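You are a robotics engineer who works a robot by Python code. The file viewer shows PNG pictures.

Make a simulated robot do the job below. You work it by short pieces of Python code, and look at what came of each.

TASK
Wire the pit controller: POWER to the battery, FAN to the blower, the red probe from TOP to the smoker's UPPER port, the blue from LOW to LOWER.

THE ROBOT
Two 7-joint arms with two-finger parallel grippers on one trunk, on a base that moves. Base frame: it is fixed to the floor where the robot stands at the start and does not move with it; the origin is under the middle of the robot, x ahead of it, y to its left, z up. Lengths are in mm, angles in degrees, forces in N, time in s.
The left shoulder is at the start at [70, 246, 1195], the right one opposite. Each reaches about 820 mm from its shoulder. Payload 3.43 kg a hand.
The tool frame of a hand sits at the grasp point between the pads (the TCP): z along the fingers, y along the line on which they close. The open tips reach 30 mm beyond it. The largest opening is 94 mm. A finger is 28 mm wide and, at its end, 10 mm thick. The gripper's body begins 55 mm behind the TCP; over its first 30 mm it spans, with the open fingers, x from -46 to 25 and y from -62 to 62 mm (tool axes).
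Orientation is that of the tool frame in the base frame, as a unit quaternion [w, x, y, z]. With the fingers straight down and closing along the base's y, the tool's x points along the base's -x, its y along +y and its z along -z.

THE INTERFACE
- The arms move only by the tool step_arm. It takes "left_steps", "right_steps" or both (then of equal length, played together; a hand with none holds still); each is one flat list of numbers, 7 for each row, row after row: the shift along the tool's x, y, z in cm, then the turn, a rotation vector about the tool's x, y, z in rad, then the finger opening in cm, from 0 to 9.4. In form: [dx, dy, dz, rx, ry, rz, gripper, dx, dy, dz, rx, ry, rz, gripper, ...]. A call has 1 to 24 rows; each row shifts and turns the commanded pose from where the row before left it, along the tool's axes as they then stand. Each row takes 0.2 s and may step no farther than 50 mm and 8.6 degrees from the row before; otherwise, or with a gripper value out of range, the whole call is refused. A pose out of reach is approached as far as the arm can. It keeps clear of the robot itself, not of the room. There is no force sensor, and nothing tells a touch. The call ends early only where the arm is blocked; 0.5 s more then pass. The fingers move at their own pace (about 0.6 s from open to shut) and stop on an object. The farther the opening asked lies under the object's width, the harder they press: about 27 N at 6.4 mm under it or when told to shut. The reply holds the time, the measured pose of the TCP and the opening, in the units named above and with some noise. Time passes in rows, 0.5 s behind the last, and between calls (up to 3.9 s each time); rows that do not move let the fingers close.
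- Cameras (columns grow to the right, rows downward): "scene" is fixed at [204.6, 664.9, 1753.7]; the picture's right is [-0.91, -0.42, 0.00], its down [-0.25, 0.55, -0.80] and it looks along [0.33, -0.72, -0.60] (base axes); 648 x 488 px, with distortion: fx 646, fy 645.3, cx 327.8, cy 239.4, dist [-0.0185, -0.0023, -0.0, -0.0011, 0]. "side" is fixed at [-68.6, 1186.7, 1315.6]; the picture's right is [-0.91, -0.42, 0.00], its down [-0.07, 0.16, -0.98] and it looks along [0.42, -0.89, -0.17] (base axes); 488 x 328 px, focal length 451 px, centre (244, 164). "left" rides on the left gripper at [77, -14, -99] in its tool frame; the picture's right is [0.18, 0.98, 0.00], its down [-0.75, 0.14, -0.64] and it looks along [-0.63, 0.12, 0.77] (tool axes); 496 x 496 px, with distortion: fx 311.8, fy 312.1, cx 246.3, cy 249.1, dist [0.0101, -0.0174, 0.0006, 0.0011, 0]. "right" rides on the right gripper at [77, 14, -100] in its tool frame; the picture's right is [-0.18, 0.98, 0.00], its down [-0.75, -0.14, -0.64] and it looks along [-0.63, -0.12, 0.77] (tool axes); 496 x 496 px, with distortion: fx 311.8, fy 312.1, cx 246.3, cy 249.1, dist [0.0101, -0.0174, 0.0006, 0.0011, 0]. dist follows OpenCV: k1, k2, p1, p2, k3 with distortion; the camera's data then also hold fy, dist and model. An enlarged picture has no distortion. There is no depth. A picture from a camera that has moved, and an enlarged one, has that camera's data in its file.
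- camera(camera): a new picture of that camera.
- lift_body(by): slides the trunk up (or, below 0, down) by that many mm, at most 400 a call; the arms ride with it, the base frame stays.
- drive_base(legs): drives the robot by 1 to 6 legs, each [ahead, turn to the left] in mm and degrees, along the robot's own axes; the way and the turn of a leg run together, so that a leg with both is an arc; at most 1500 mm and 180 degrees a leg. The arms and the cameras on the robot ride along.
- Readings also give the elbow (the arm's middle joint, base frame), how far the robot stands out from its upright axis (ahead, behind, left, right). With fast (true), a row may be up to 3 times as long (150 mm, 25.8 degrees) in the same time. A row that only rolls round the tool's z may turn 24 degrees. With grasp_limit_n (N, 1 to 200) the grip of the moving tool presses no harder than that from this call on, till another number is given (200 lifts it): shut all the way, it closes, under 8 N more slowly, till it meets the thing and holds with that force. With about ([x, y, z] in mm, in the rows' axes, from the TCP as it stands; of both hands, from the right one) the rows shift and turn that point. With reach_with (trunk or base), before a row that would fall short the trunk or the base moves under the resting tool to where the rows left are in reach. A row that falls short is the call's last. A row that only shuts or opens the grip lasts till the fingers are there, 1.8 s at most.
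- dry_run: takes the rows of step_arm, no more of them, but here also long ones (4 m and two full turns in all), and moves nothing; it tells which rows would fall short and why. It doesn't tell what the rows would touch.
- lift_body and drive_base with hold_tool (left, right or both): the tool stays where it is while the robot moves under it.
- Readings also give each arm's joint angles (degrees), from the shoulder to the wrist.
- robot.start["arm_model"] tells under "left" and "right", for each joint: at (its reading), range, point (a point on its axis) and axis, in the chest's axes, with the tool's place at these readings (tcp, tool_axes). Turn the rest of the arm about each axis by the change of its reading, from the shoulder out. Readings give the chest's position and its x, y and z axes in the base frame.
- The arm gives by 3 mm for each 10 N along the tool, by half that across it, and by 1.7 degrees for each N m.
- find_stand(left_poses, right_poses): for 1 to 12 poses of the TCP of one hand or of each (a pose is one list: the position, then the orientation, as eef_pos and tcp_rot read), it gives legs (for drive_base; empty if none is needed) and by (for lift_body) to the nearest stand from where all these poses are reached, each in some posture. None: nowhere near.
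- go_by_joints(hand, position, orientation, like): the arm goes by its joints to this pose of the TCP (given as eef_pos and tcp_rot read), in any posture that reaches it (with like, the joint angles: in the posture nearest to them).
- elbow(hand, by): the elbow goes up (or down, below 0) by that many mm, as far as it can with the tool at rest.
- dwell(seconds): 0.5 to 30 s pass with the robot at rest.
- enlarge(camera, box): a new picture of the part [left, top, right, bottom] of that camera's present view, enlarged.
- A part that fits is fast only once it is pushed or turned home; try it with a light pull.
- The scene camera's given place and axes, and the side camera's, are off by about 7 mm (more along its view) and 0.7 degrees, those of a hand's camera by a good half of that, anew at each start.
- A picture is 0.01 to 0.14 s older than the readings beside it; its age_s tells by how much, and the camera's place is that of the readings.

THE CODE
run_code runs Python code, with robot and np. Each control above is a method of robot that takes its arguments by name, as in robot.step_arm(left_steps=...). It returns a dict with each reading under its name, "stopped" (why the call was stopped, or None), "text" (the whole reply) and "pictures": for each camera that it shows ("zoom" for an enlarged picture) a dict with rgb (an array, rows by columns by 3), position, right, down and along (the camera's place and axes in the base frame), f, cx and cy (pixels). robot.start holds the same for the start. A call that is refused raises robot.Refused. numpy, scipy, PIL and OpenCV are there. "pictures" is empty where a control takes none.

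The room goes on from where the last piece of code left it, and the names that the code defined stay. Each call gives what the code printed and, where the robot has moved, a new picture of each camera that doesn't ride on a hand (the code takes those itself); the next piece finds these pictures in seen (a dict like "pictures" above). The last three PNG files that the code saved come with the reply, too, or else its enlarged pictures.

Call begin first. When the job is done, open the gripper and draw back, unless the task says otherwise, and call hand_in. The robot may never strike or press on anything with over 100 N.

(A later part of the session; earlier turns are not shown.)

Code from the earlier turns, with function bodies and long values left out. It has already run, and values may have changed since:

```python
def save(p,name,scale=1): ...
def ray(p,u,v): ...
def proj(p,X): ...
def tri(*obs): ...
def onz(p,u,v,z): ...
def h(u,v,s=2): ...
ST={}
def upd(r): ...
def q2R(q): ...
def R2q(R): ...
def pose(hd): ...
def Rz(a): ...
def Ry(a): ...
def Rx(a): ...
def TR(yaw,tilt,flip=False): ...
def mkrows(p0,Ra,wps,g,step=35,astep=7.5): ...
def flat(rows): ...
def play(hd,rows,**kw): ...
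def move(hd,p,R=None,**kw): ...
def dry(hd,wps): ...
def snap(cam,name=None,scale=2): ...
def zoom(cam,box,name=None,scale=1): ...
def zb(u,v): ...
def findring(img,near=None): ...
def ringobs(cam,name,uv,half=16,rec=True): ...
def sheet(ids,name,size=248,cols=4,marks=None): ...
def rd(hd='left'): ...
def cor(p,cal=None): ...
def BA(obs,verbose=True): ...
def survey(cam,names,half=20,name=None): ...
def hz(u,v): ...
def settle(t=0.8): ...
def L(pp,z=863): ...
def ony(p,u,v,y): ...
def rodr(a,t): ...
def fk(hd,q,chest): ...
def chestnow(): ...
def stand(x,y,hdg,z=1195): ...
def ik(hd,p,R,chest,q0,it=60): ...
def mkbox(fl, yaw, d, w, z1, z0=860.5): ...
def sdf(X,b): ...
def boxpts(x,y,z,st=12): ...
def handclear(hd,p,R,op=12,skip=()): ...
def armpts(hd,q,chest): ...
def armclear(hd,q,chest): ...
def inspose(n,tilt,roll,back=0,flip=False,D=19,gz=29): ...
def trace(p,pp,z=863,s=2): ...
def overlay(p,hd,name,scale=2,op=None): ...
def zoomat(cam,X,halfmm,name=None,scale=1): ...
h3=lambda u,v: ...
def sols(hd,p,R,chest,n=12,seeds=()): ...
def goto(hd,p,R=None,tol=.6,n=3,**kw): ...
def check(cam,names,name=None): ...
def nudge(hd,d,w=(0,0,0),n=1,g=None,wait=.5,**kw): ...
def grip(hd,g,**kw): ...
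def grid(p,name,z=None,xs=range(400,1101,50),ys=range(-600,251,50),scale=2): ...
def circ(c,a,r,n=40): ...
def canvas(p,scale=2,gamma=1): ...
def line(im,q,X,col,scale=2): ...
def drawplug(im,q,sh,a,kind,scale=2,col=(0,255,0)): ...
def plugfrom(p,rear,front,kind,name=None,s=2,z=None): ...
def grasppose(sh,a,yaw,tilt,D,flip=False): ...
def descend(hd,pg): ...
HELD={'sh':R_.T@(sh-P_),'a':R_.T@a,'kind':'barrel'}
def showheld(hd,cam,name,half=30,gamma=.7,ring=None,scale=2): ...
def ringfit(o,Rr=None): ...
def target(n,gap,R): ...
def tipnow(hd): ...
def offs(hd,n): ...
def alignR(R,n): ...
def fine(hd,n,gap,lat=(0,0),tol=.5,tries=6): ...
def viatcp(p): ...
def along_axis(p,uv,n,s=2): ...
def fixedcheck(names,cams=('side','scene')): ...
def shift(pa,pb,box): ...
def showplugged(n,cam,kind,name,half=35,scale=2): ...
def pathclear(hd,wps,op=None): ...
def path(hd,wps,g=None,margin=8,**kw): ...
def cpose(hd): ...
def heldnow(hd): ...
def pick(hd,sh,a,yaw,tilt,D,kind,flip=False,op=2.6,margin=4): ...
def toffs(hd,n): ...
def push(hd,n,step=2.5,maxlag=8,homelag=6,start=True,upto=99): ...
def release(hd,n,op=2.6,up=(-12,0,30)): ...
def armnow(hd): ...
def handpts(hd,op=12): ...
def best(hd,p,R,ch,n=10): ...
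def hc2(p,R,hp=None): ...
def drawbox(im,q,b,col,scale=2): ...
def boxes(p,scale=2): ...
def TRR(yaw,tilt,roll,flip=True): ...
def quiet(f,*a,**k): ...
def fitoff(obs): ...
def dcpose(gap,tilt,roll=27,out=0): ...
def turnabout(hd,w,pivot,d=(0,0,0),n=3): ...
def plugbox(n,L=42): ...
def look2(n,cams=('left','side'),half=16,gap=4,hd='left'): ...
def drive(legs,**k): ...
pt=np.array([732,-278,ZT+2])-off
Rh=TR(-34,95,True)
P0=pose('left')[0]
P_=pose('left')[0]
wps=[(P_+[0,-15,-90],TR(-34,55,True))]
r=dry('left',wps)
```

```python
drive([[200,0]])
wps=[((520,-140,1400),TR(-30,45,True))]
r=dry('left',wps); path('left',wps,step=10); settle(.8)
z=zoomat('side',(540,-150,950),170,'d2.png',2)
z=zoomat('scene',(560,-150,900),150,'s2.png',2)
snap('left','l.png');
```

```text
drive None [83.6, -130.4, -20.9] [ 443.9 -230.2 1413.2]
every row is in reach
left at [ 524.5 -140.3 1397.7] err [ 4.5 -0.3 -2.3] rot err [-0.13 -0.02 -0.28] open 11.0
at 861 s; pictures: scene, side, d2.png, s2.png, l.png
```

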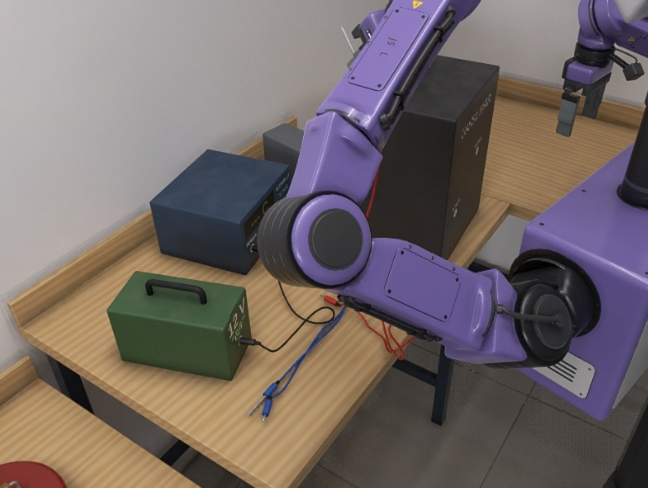

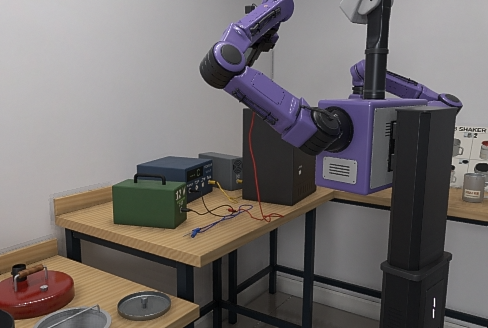

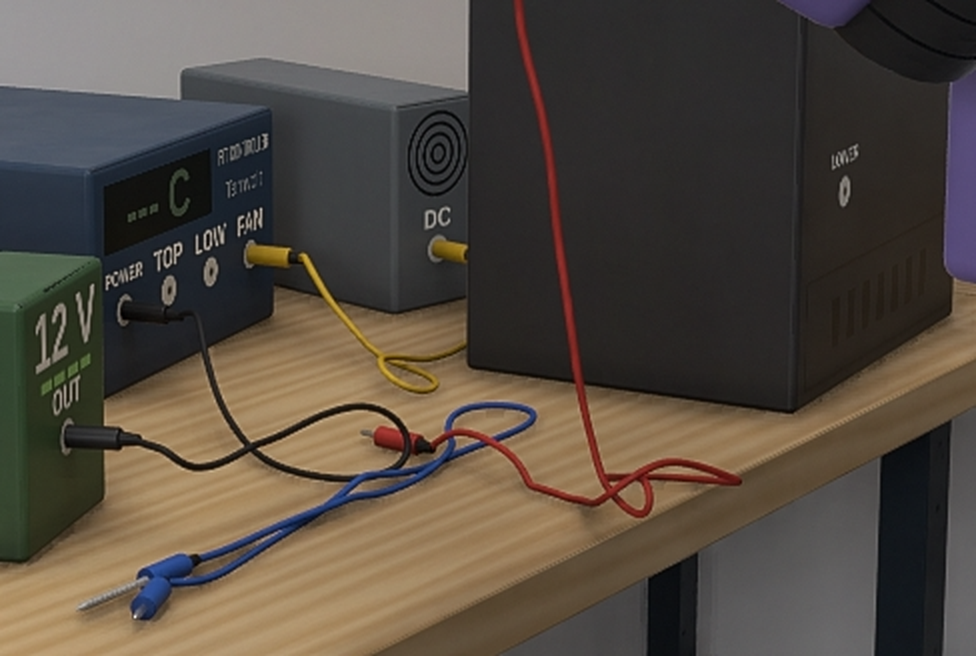

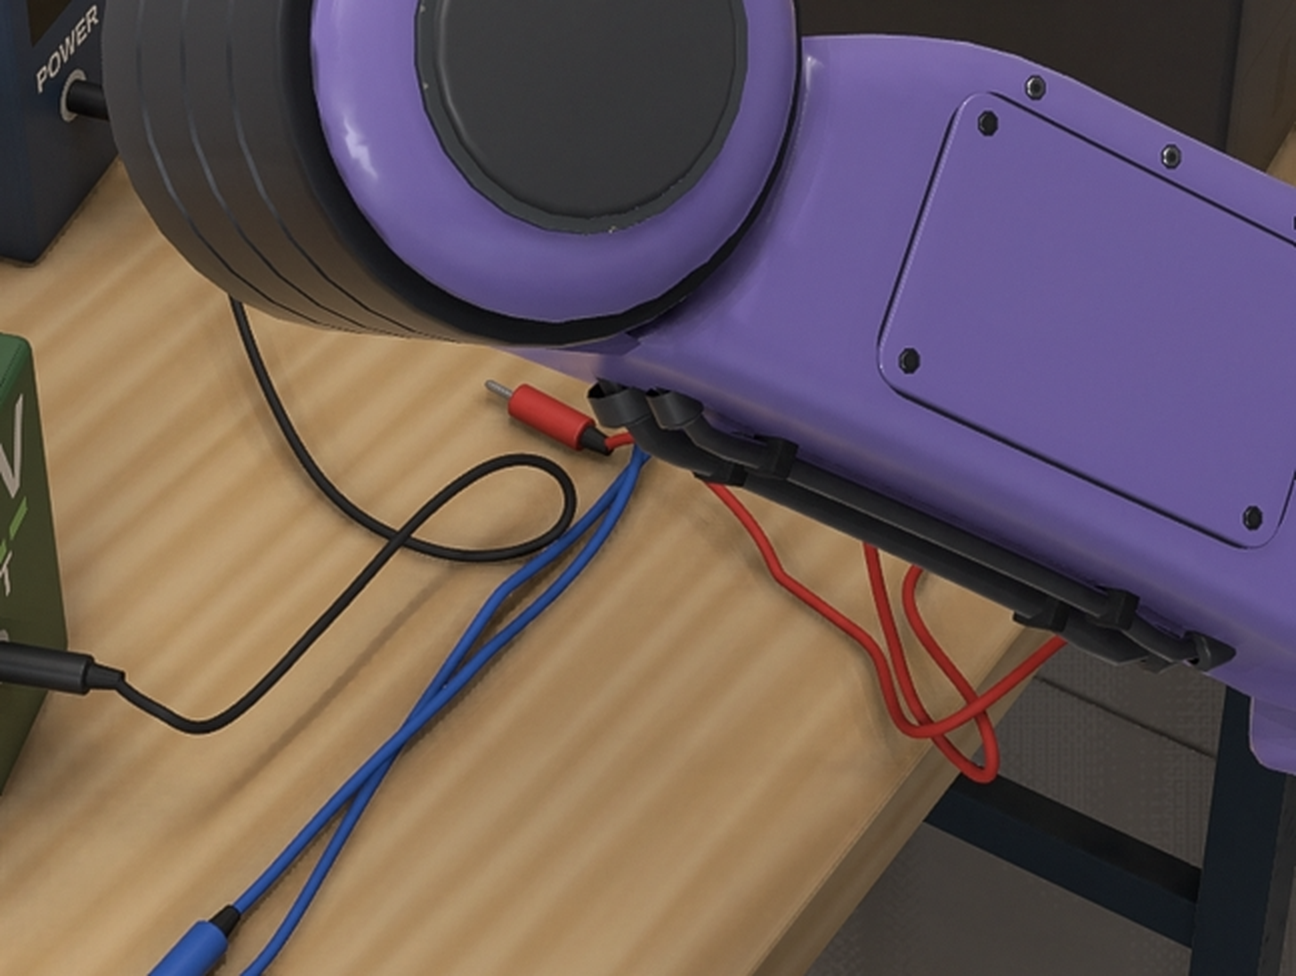

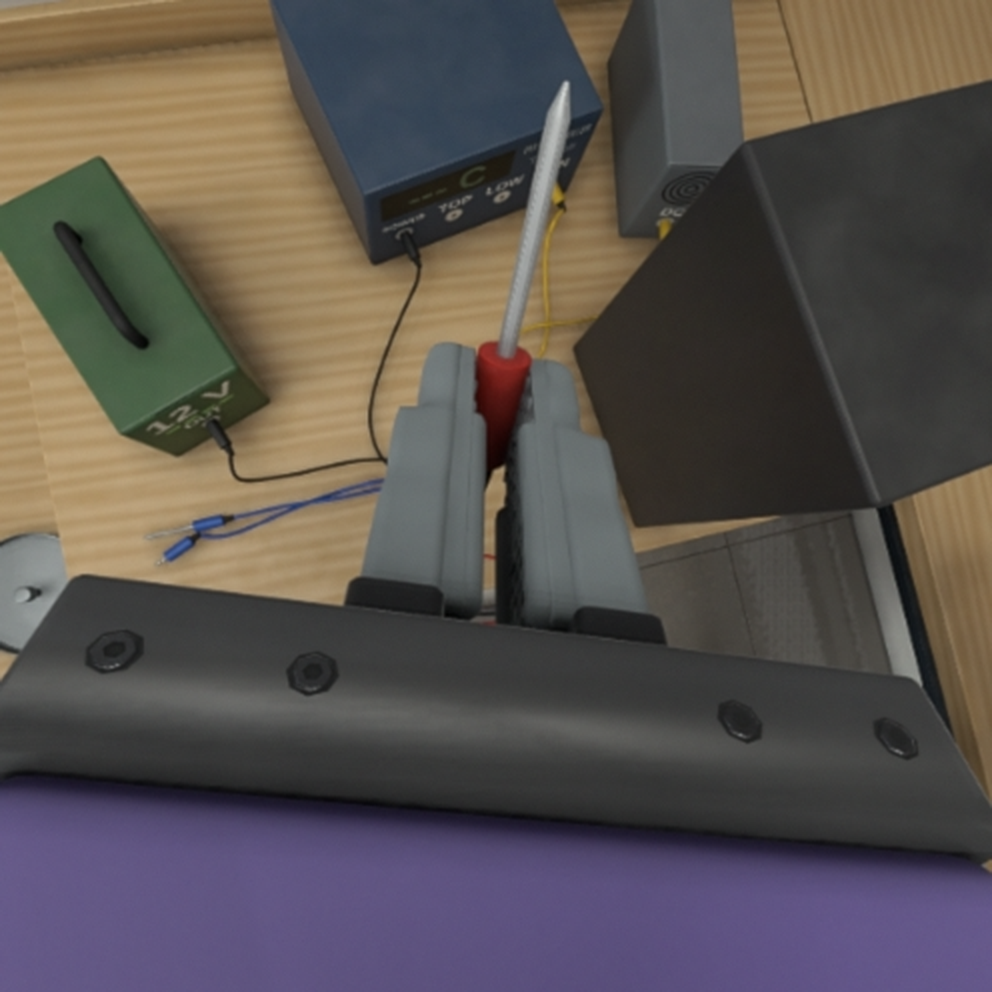

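```python
wps=[((600,20,1350),TR(-20,35,True)),((650,140,1300),TR(-10,25,True)),((690,200,1280),TR(-10,20,True))]
r=dry('left',wps); print(pathclear('left',wps))
if 'every row' in r['text']:
    path('left',wps,step=12); settle(.8); print(ST['left_joint angles'],ST['left_elbow'])
    z=zoomat('side',(540,-120,920),170,'d2.png',2)
    z=zoomat('left',(520,-130,870),200,'l2.png',2)
```

```text
every row is in reach
{'finger': (257.7, 'smoker'), 'body': (288.5, 'smoker'), 'neck': (343.6, 'smoker'), 'cam': (382.0, 'smoker'), 'wrist': (378.3, 'smoker')}
left at [ 688.3  200.2 1280.6] err [-1.7  0.2  0.6] rot err [0.45 0.2  0.29] open 11.0
[136.5, 81.3, 83.9, 89.8, -32.8, -144.7, -104.6] [394.1, 318.8, 1243.9]
at 870 s; pictures: scene, side, d2.png, l2.png
```

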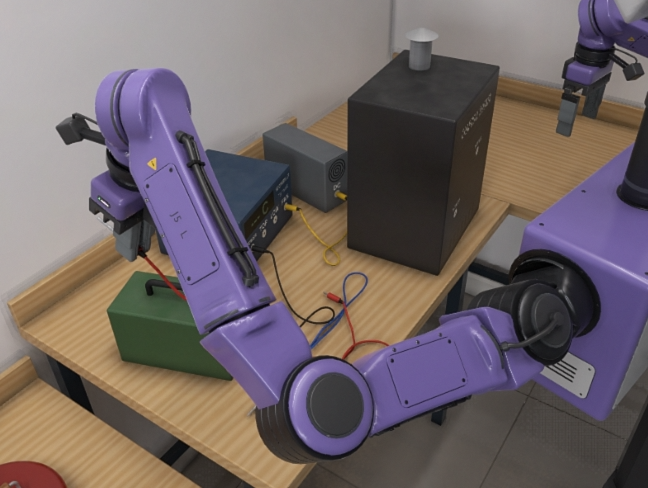

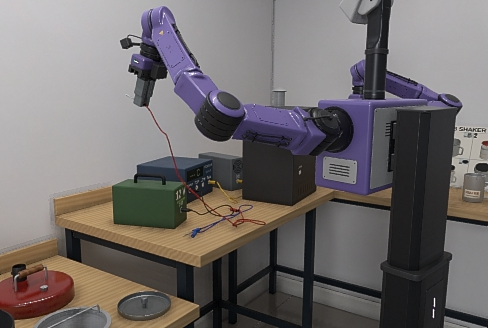

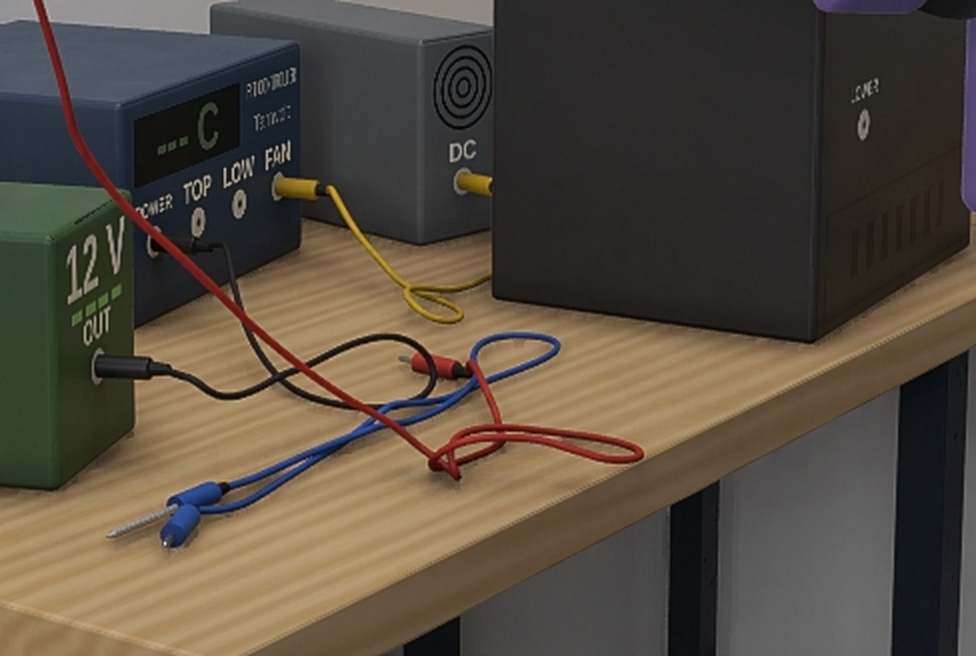

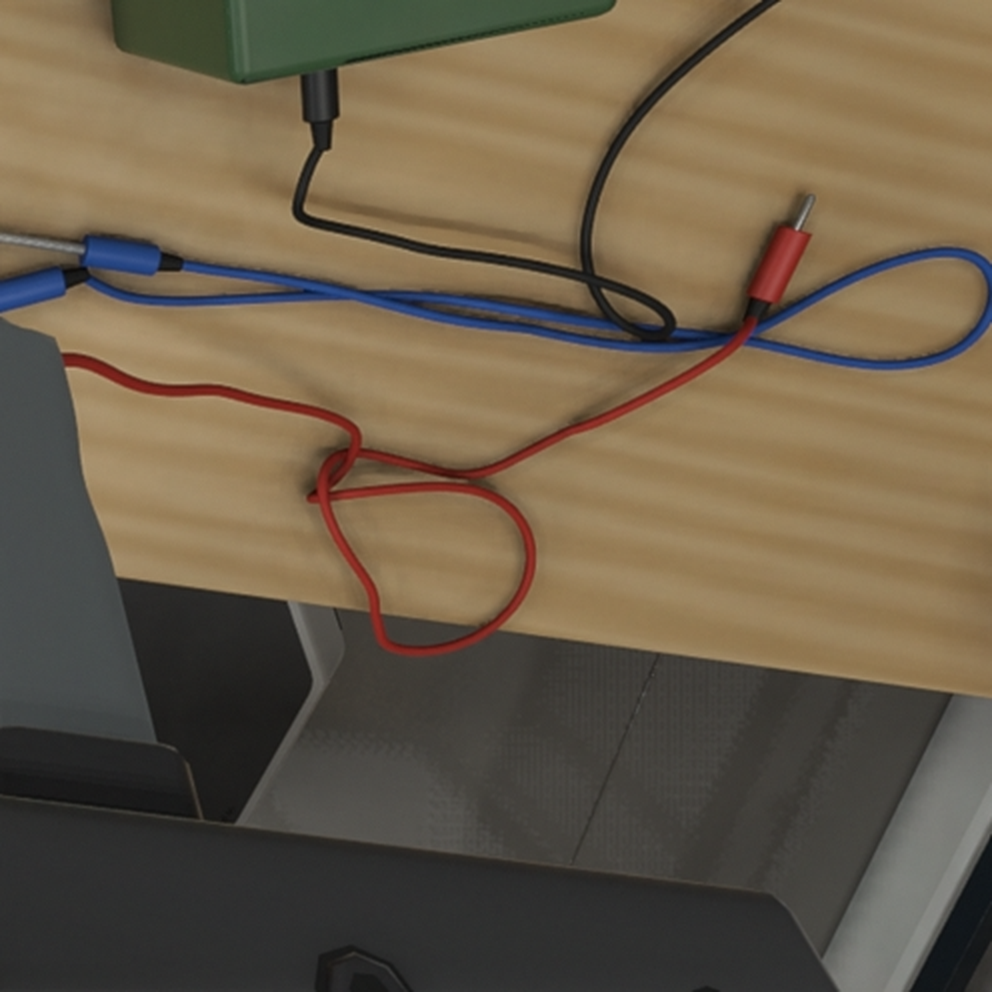

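```python
wps=[((590,90,1300),TR(-15,18,True)),((565,95,1225),TR(-20,10,True)),((545,20,1145),TR(-35,5,True)),((520,-85,1055),TR(-50,0,True)),((500,-175,970),TR(-50,0,True)),((495,-245,905),TR(-45,0,True))]
r=dry('left',wps); print(pathclear('left',wps),[best('left',*w,chestnow(),n=2) for w in wps[3:]])
if 'every row' in r['text']:
    path('left',wps,step=14); settle(.8); print(ST['left_joint angles'],armnow('left'))
    z=zoomat('side',(540,-100,900),170,'d2.png',2)
    snap('left','l.png')
```

```text
every row is in reach
{'finger': (14.5, 'table'), 'body': (62.0, 'smoker'), 'neck': (81.4, 'smoker'), 'cam': (50.1, 'smoker'), 'wrist': (67.3, 'smoker')} [[(15, (224.0, 'smoker'), [125.0, 60.0, 64.0, 129.0, -43.0, -100.0, -114.0])], [(23, (130.8, 'smoker'), [109.0, 40.0, 66.0, 121.0, -59.0, -86.0, -107.0])], [(36, (60.1, 'smoker'), [98.0, 25.0, 67.0, 108.0, -66.0, -81.0, -99.0])]]
left at [ 494.4 -243.3  908.2] err [-0.6  1.7  3.2] rot err [-0.06  0.15 -0.18] open 11.0
[93.2, 26.3, 71.5, 107.7, -67.2, -86.5, -97.8] (59.4, 'smoker')
at 883 s; pictures: scene, side, d2.png, l.png
```

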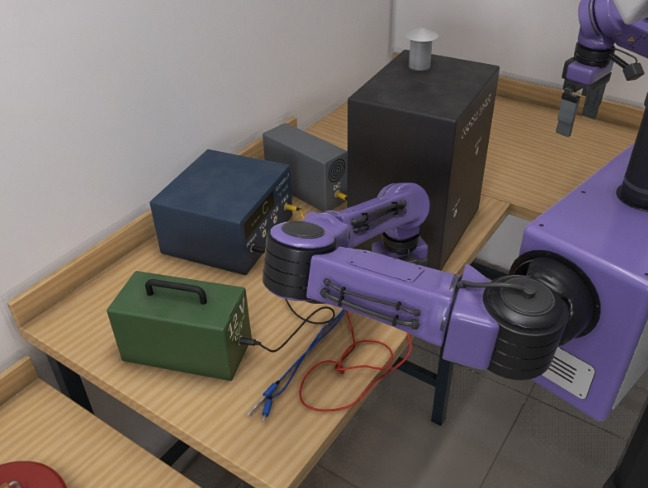

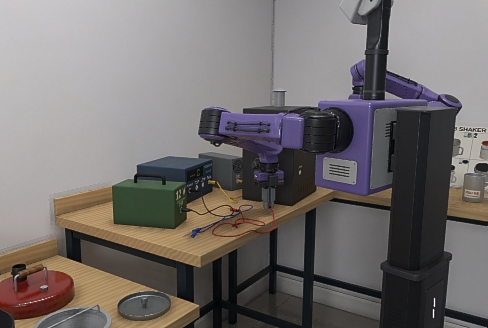

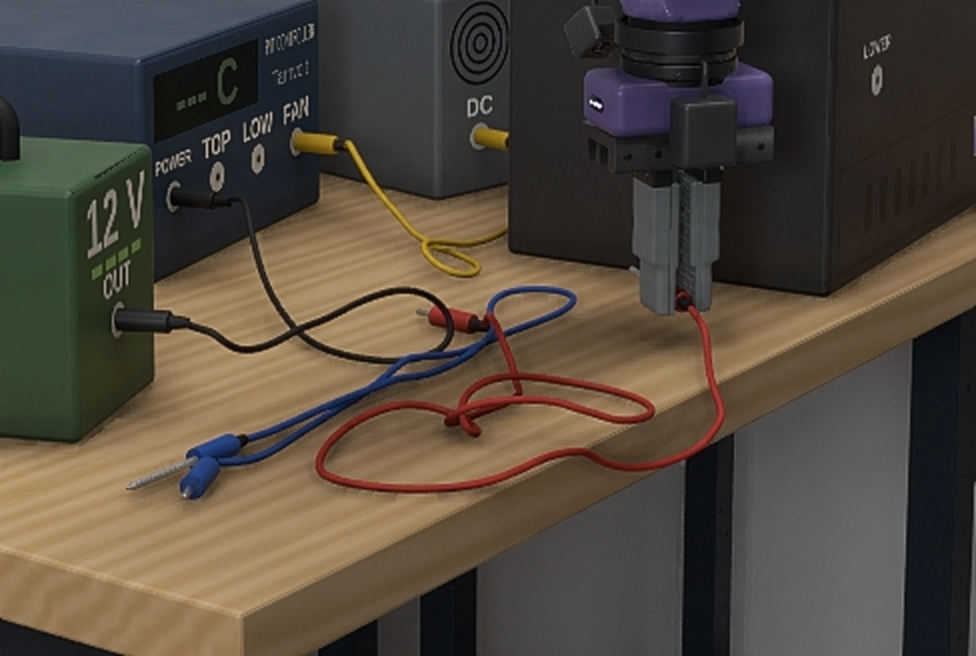

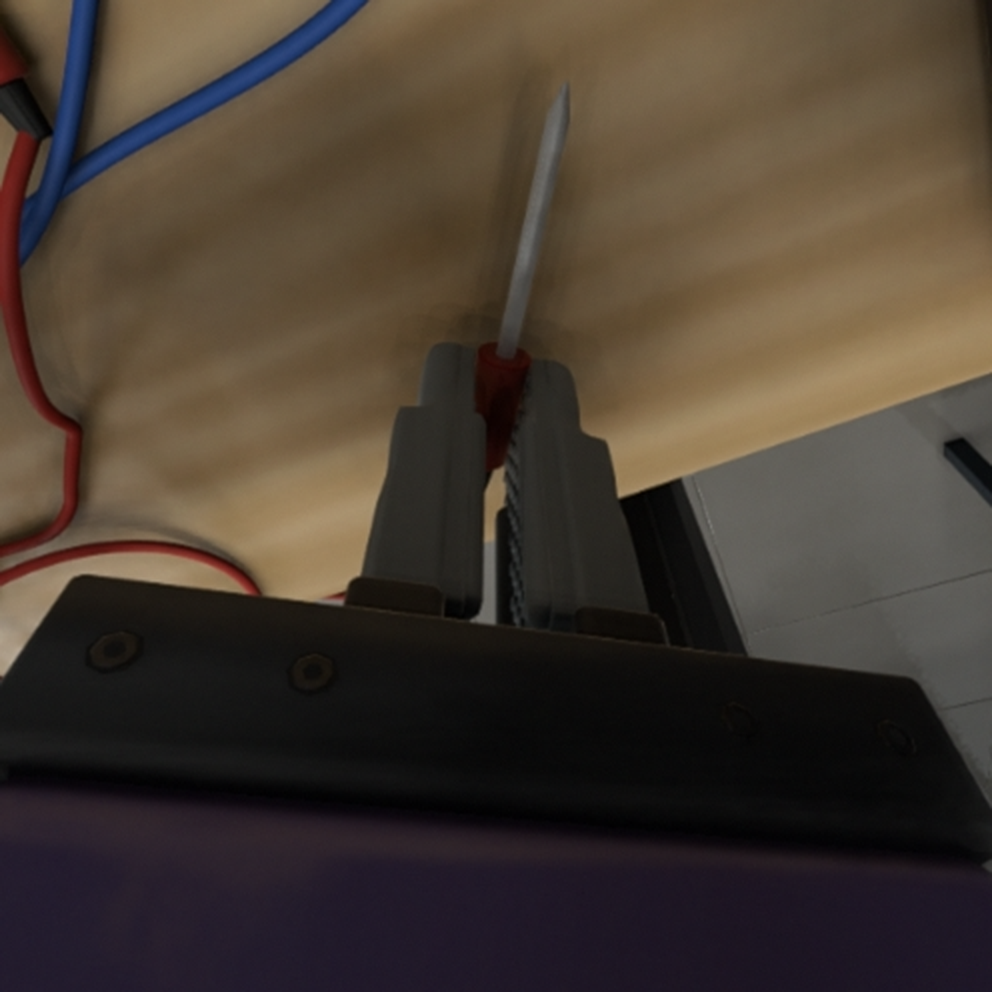

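```python
move('left',(505,-255,903),TR(-45,0,True),step=6)
nudge('left',[0,0,891.3-pose('left')[0][2]],n=3); print(pose('left')[0])
grip('left',1.9); settle(1)
z=zoomat('left',pose('left')[0]+[15,-15,-24],70,'l1.png',1)
nudge('left',[0,0,30],n=4); grip('left',2.4); settle(.5)
z=zoomat('side',(520,-180,880),120,'d2.png',2)
move('left',(590,-200,975),TR(-20,15,True),step=15); settle(.8)
pl=snap('left','l.png')
```

```text
left at [ 504.9 -257.4  902.9] err [-0.1 -2.4 -0.1] rot err [-0.11  0.04 -0.18] open 11.0
[ 503.9 -256.6  891.6]
opening 18.5 [ 503.7 -256.9  891.5]
opening 23.5 [ 503.7 -257.2  921.6]
left at [ 590.8 -197.6  973.6] err [ 0.8  2.4 -1.4] rot err [-0.47  0.27  0.07] open 23.5
at 894 s; pictures: scene, side, l1.png, d2.png, l.png
```

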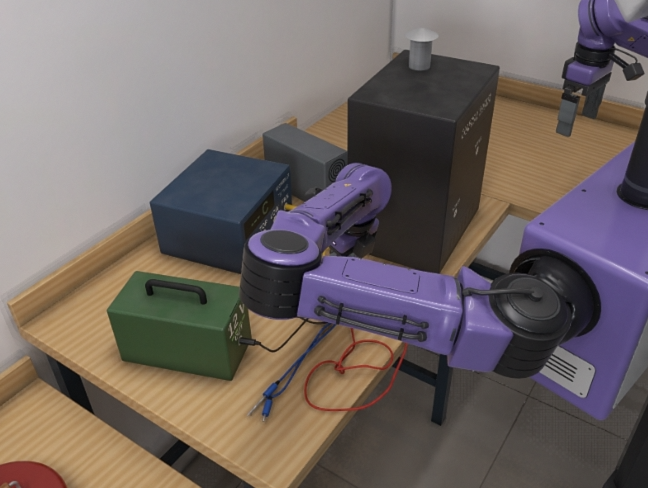

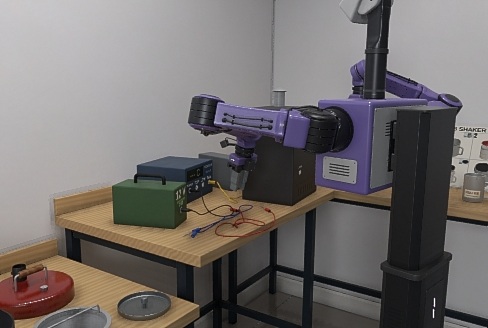

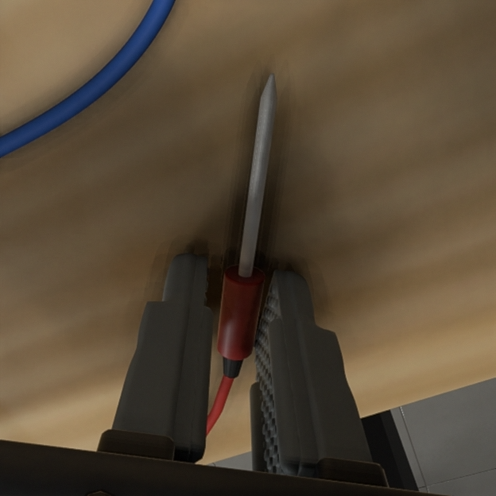

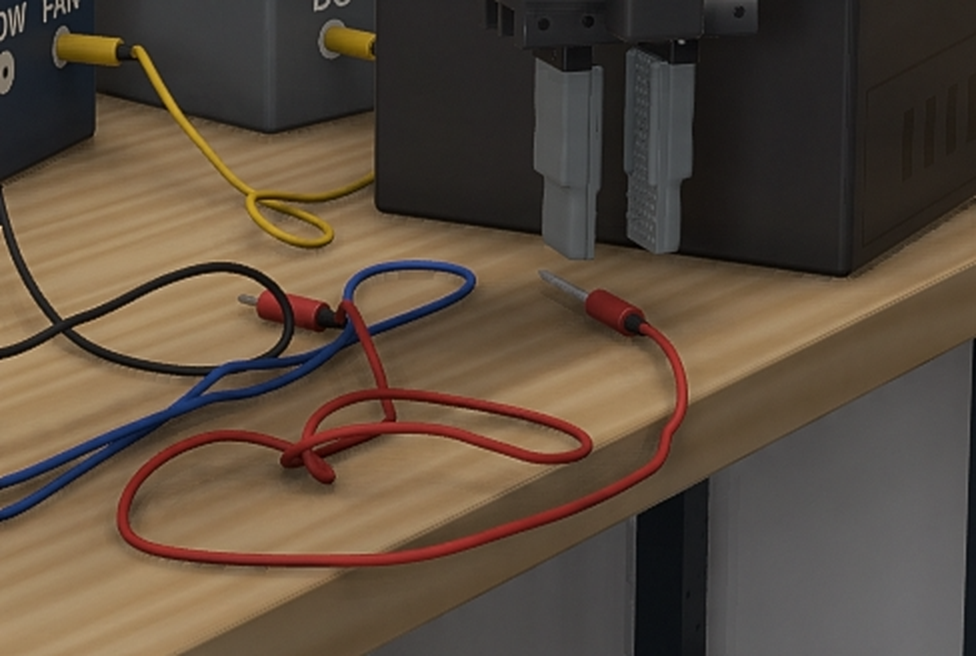

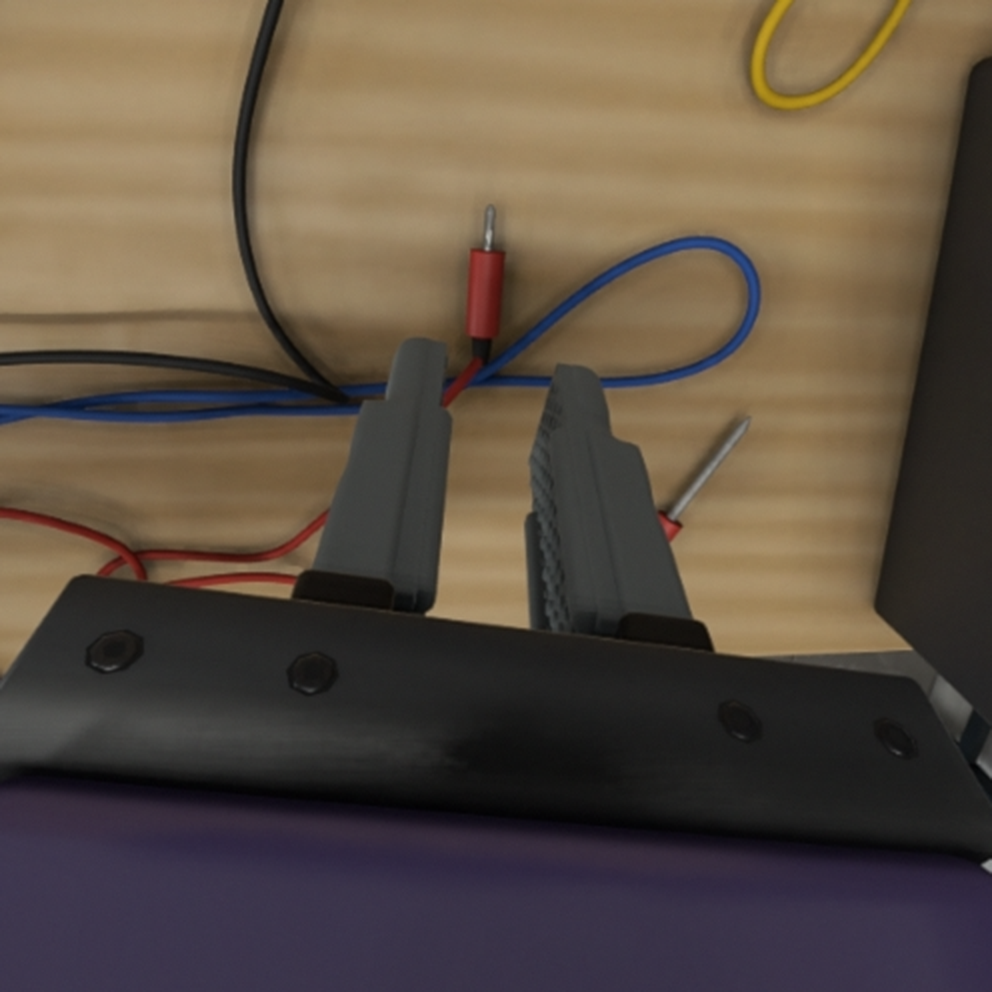

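```python
zp=zoomat('left',(622,-208,867),30,'z0.png',2)
for tilt,roll in((22,0),(26,0),(26,8),(30,0)):
    o=[]
    for back in (0,26):
        p_,R_=inspose('TOP',tilt,roll,back,True,17,28); c=hc2(p_,R_,handpts('left',10.5)); b=best('left',p_,R_,chestnow(),n=2)
        o.append((min((v,k) for k,v in c.items() if k!='finger'),b[0][:2] if b else None))
    print(tilt,roll,o)
```

```text
22 0 [(((25.3, 'ctl'), 'body'), (22, (36.3, 'smoker'))), (((32.5, 'smoker'), 'wrist'), (31, (29.5, 'smoker')))]
26 0 [(((31.3, 'ctl'), 'body'), (26, (32.0, 'smoker'))), (((27.1, 'smoker'), 'wrist'), (32, (28.7, 'smoker')))]
26 8 [(((31.3, 'ctl'), 'body'), (33, (58.7, 'smoker'))), (((51.7, 'ctl'), 'cam'), (39, (56.8, 'smoker')))]
30 0 [(((31.9, 'smoker'), 'wrist'), (32, (29.9, 'smoker'))), (((24.0, 'smoker'), 'wrist'), (19, (26.4, 'smoker')))]
at 894 s; pictures: z0.png
```

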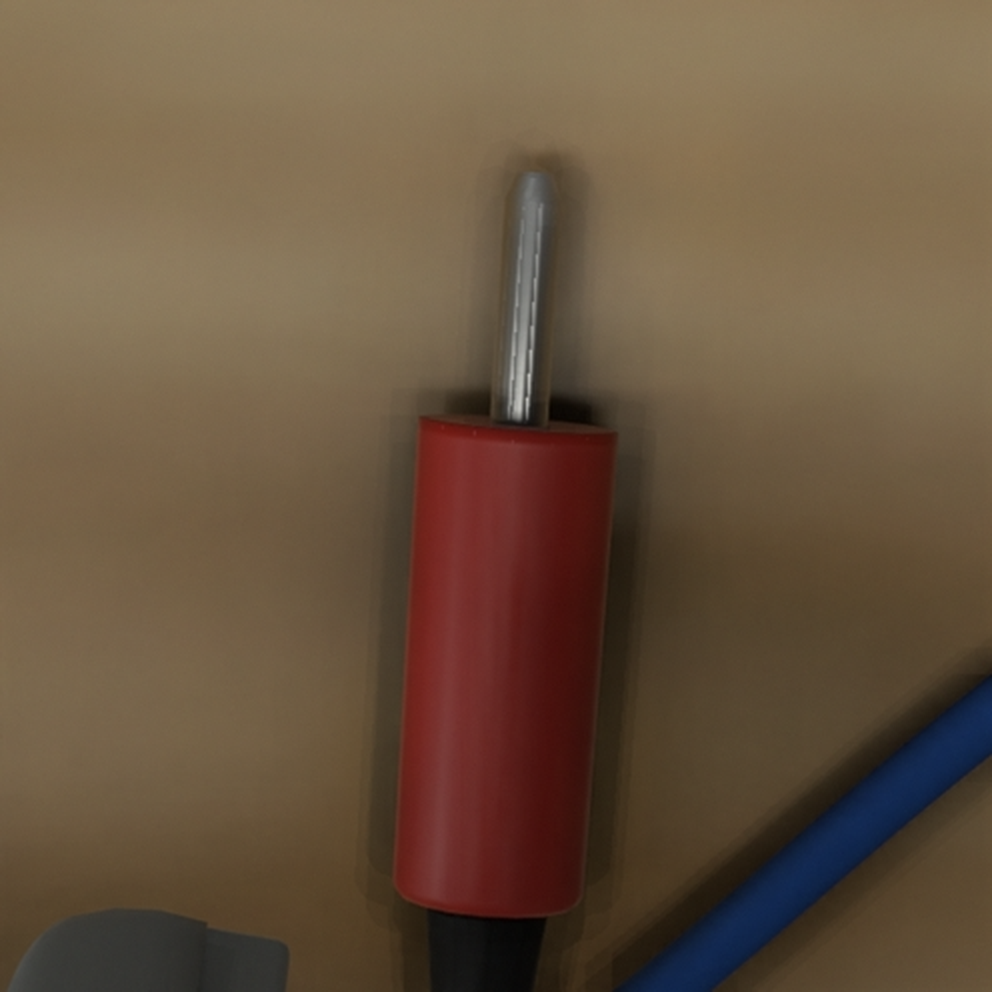

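```python
sh,a,yaw=plugfrom(zp,(489,895),(519,425),'jack','z.png')
pg,Rg=grasppose(sh,a,yaw,25,18.5,True); print(hc2(pg,Rg,handpts('left',22)))
move('left',pg+[0,0,40],Rg,g=2.2,step=12,astep=5)
pick('left',sh,a,yaw,25,18.5,'jack',flip=True,op=2.2)
nudge('left',[3,-3,22],n=4); settle(.5)
HELD['sh'][1]=-.8
showheld('left','left','l1.png',half=27)
showheld('left','side','d1.png',half=40)
```

```text
shoulder [ 625.9  -210.04  867.2 ] yaw -13.3 len 27.8
{'finger': (1.1, 'table'), 'body': (68.0, 'table'), 'neck': (118.5, 'table'), 'cam': (152.0, 'table'), 'wrist': (129.1, 'smoker')}
left at [ 595.2 -204.4  934.7] err [-0.36 -1.54  0.19] rot err [0.02 0.12 0.02] open 21.6
left at [ 594.5 -203.9  912.2] err [-0.72  0.42  1.69] rot [ 0.2  -0.27  0.07] open 21.6 q [ 96.  36.  64. 113. -99. -81. -62.]
down [-0.42 -1.08  0.99]
down [-0.42 -1.28  0.89]
opening 10.5 [ 594.3 -205.5  895.7]
{'sh': array([15.13, -1.5 , 39.87]), 'a': array([0.9 , 0.  , 0.44]), 'kind': 'jack'}
at 905 s; pictures: scene, side, z.png, l1.png, d1.png
```

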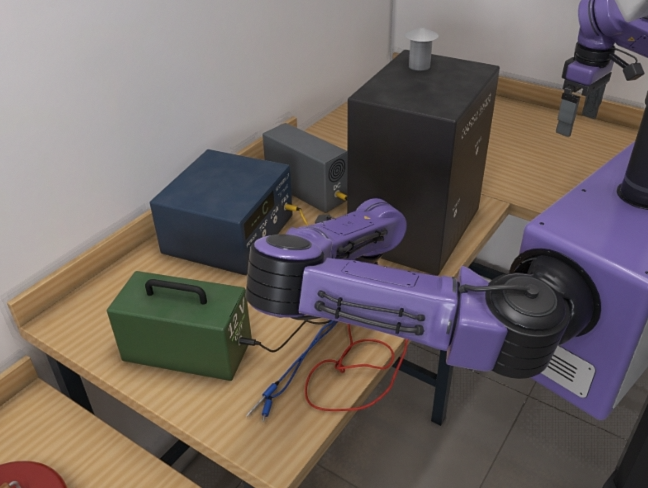

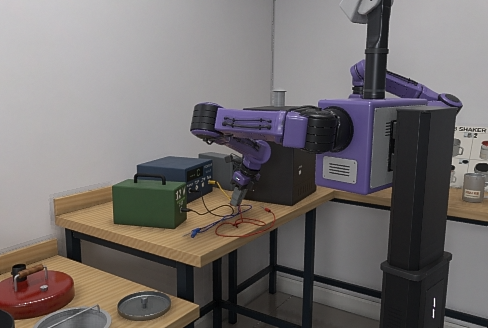

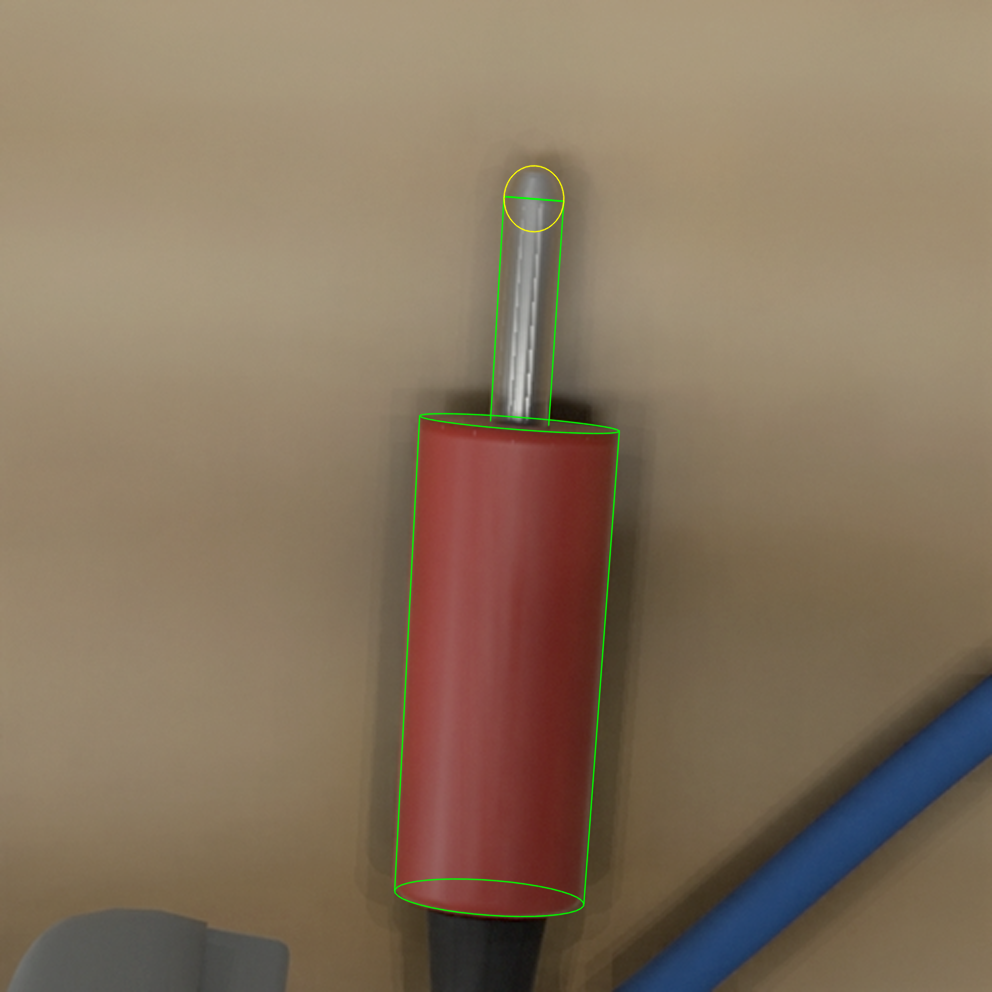

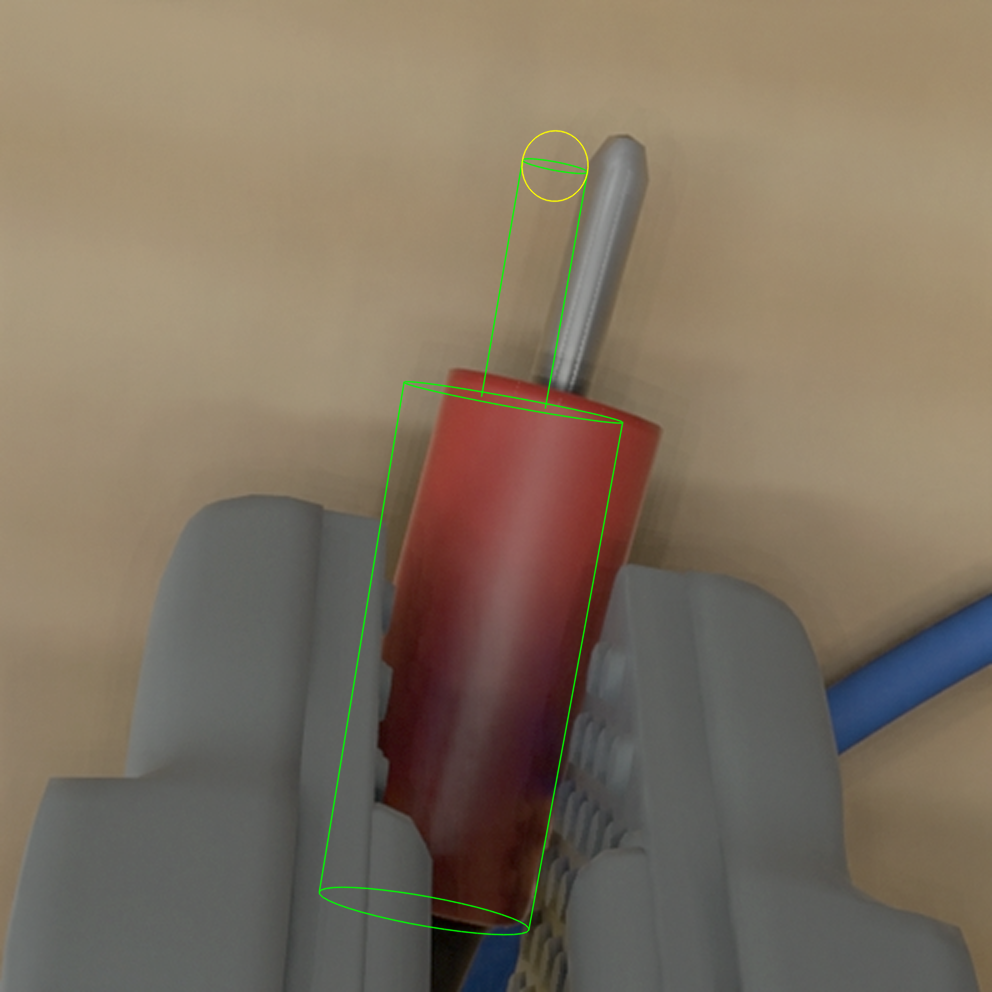

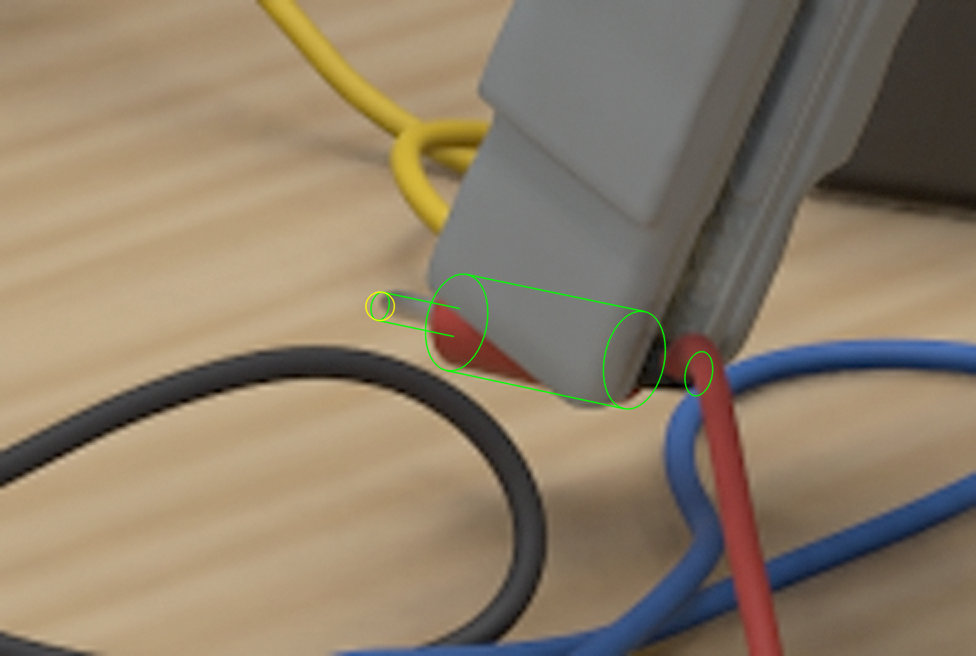

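```python
Rq=TR(0,25,True)
path('left',[((650,-235,922),TR(-8,25,True)),((690,-262,903),Rq)],step=8); 
nudge('left',[0,0,895.3-pose('left')[0][2]],n=3); print(pose('left')[0])
grip('left',2.0)
nudge('left',[0,0,14],n=2)
move('left',pose('left')[0]+[0,0,12],TR(0,20,True),step=8,astep=3); settle(.8)
zp=zoomat('left',(715,-263,867),30,'z0.png',2)
snap('left','l.png');
```

```text
left at [ 689.4 -261.   900.5] err [-0.6  1.  -2.5] rot err [-0.2   0.51 -0.16] open 10.5
[ 691.1 -262.   895.3]
opening 19.5 [ 690.2 -262.1  894.2]
left at [ 689.7 -261.8  920.6] err [-0.2 -0.4  0.6] rot err [ 0.04 -0.15 -0.23] open 19.5
at 915 s; pictures: scene, side, z0.png, l.png
```

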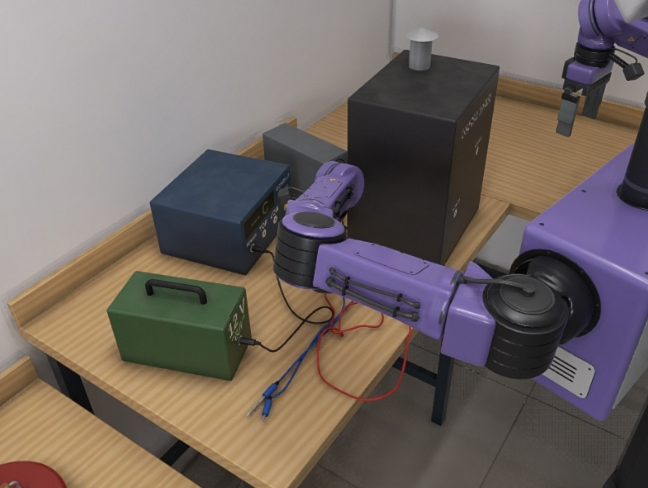

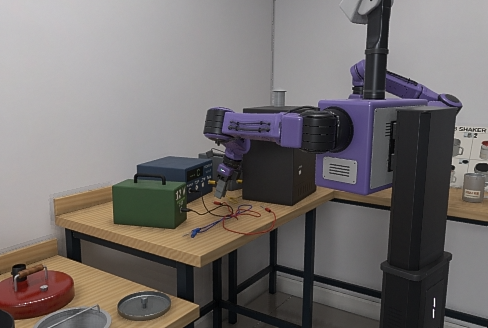

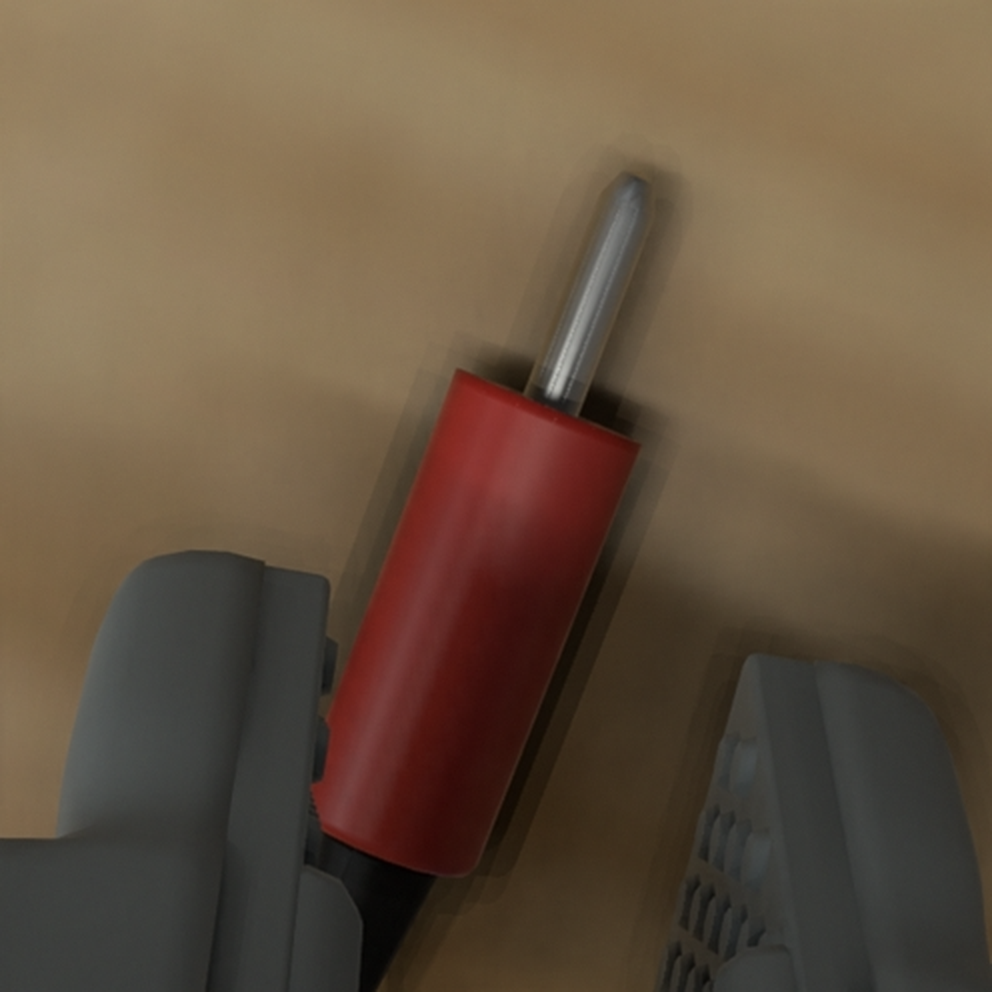

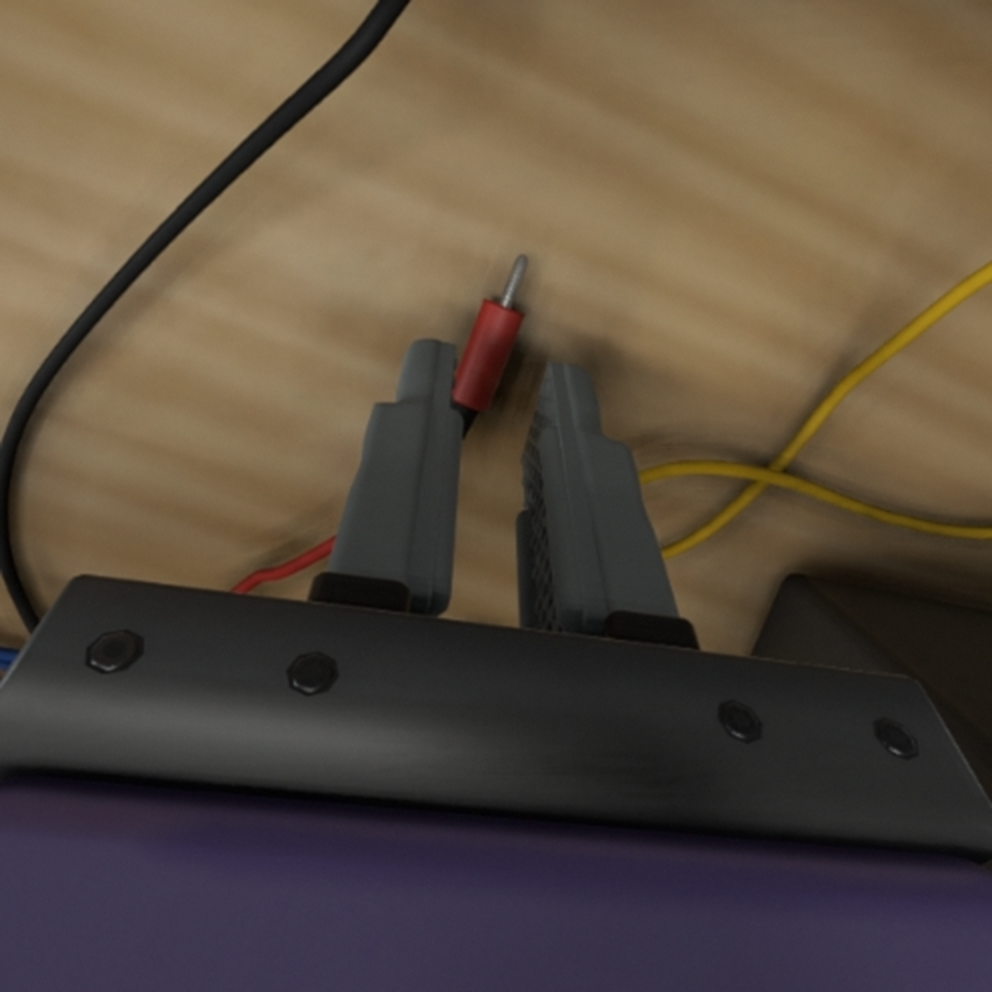

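```python
sh,a,yaw=plugfrom(zp,(392,842),(549,407),'jack','z.png')
pick('left',sh,a,yaw,18,16.5,'jack',flip=True,op=2.3)
nudge('left',[3,-3,22],n=4); settle(.5)
HELD['sh'][1]=-.8
showheld('left','left','l1.png',half=27)
showheld('left','side','d1.png',half=40)
```

```text
shoulder [ 720.7  -265.16  867.2 ] yaw -10.1 len 27.9
left at [ 694.6 -261.6  910.3] err [-0.47  0.53  0.04] rot [0.19 0.08 0.13] open 22.8 q [ 91.  22.  72.  78. -81. -79. -85.]
down [-0.37  1.63 -1.46]
opening 10.9 [ 694.7 -260.6  892.6]
{'sh': array([15.32, -1.5 , 32.38]), 'a': array([0.95, 0.  , 0.31]), 'kind': 'jack'}
at 923 s; pictures: scene, side, z.png, l1.png, d1.png
```

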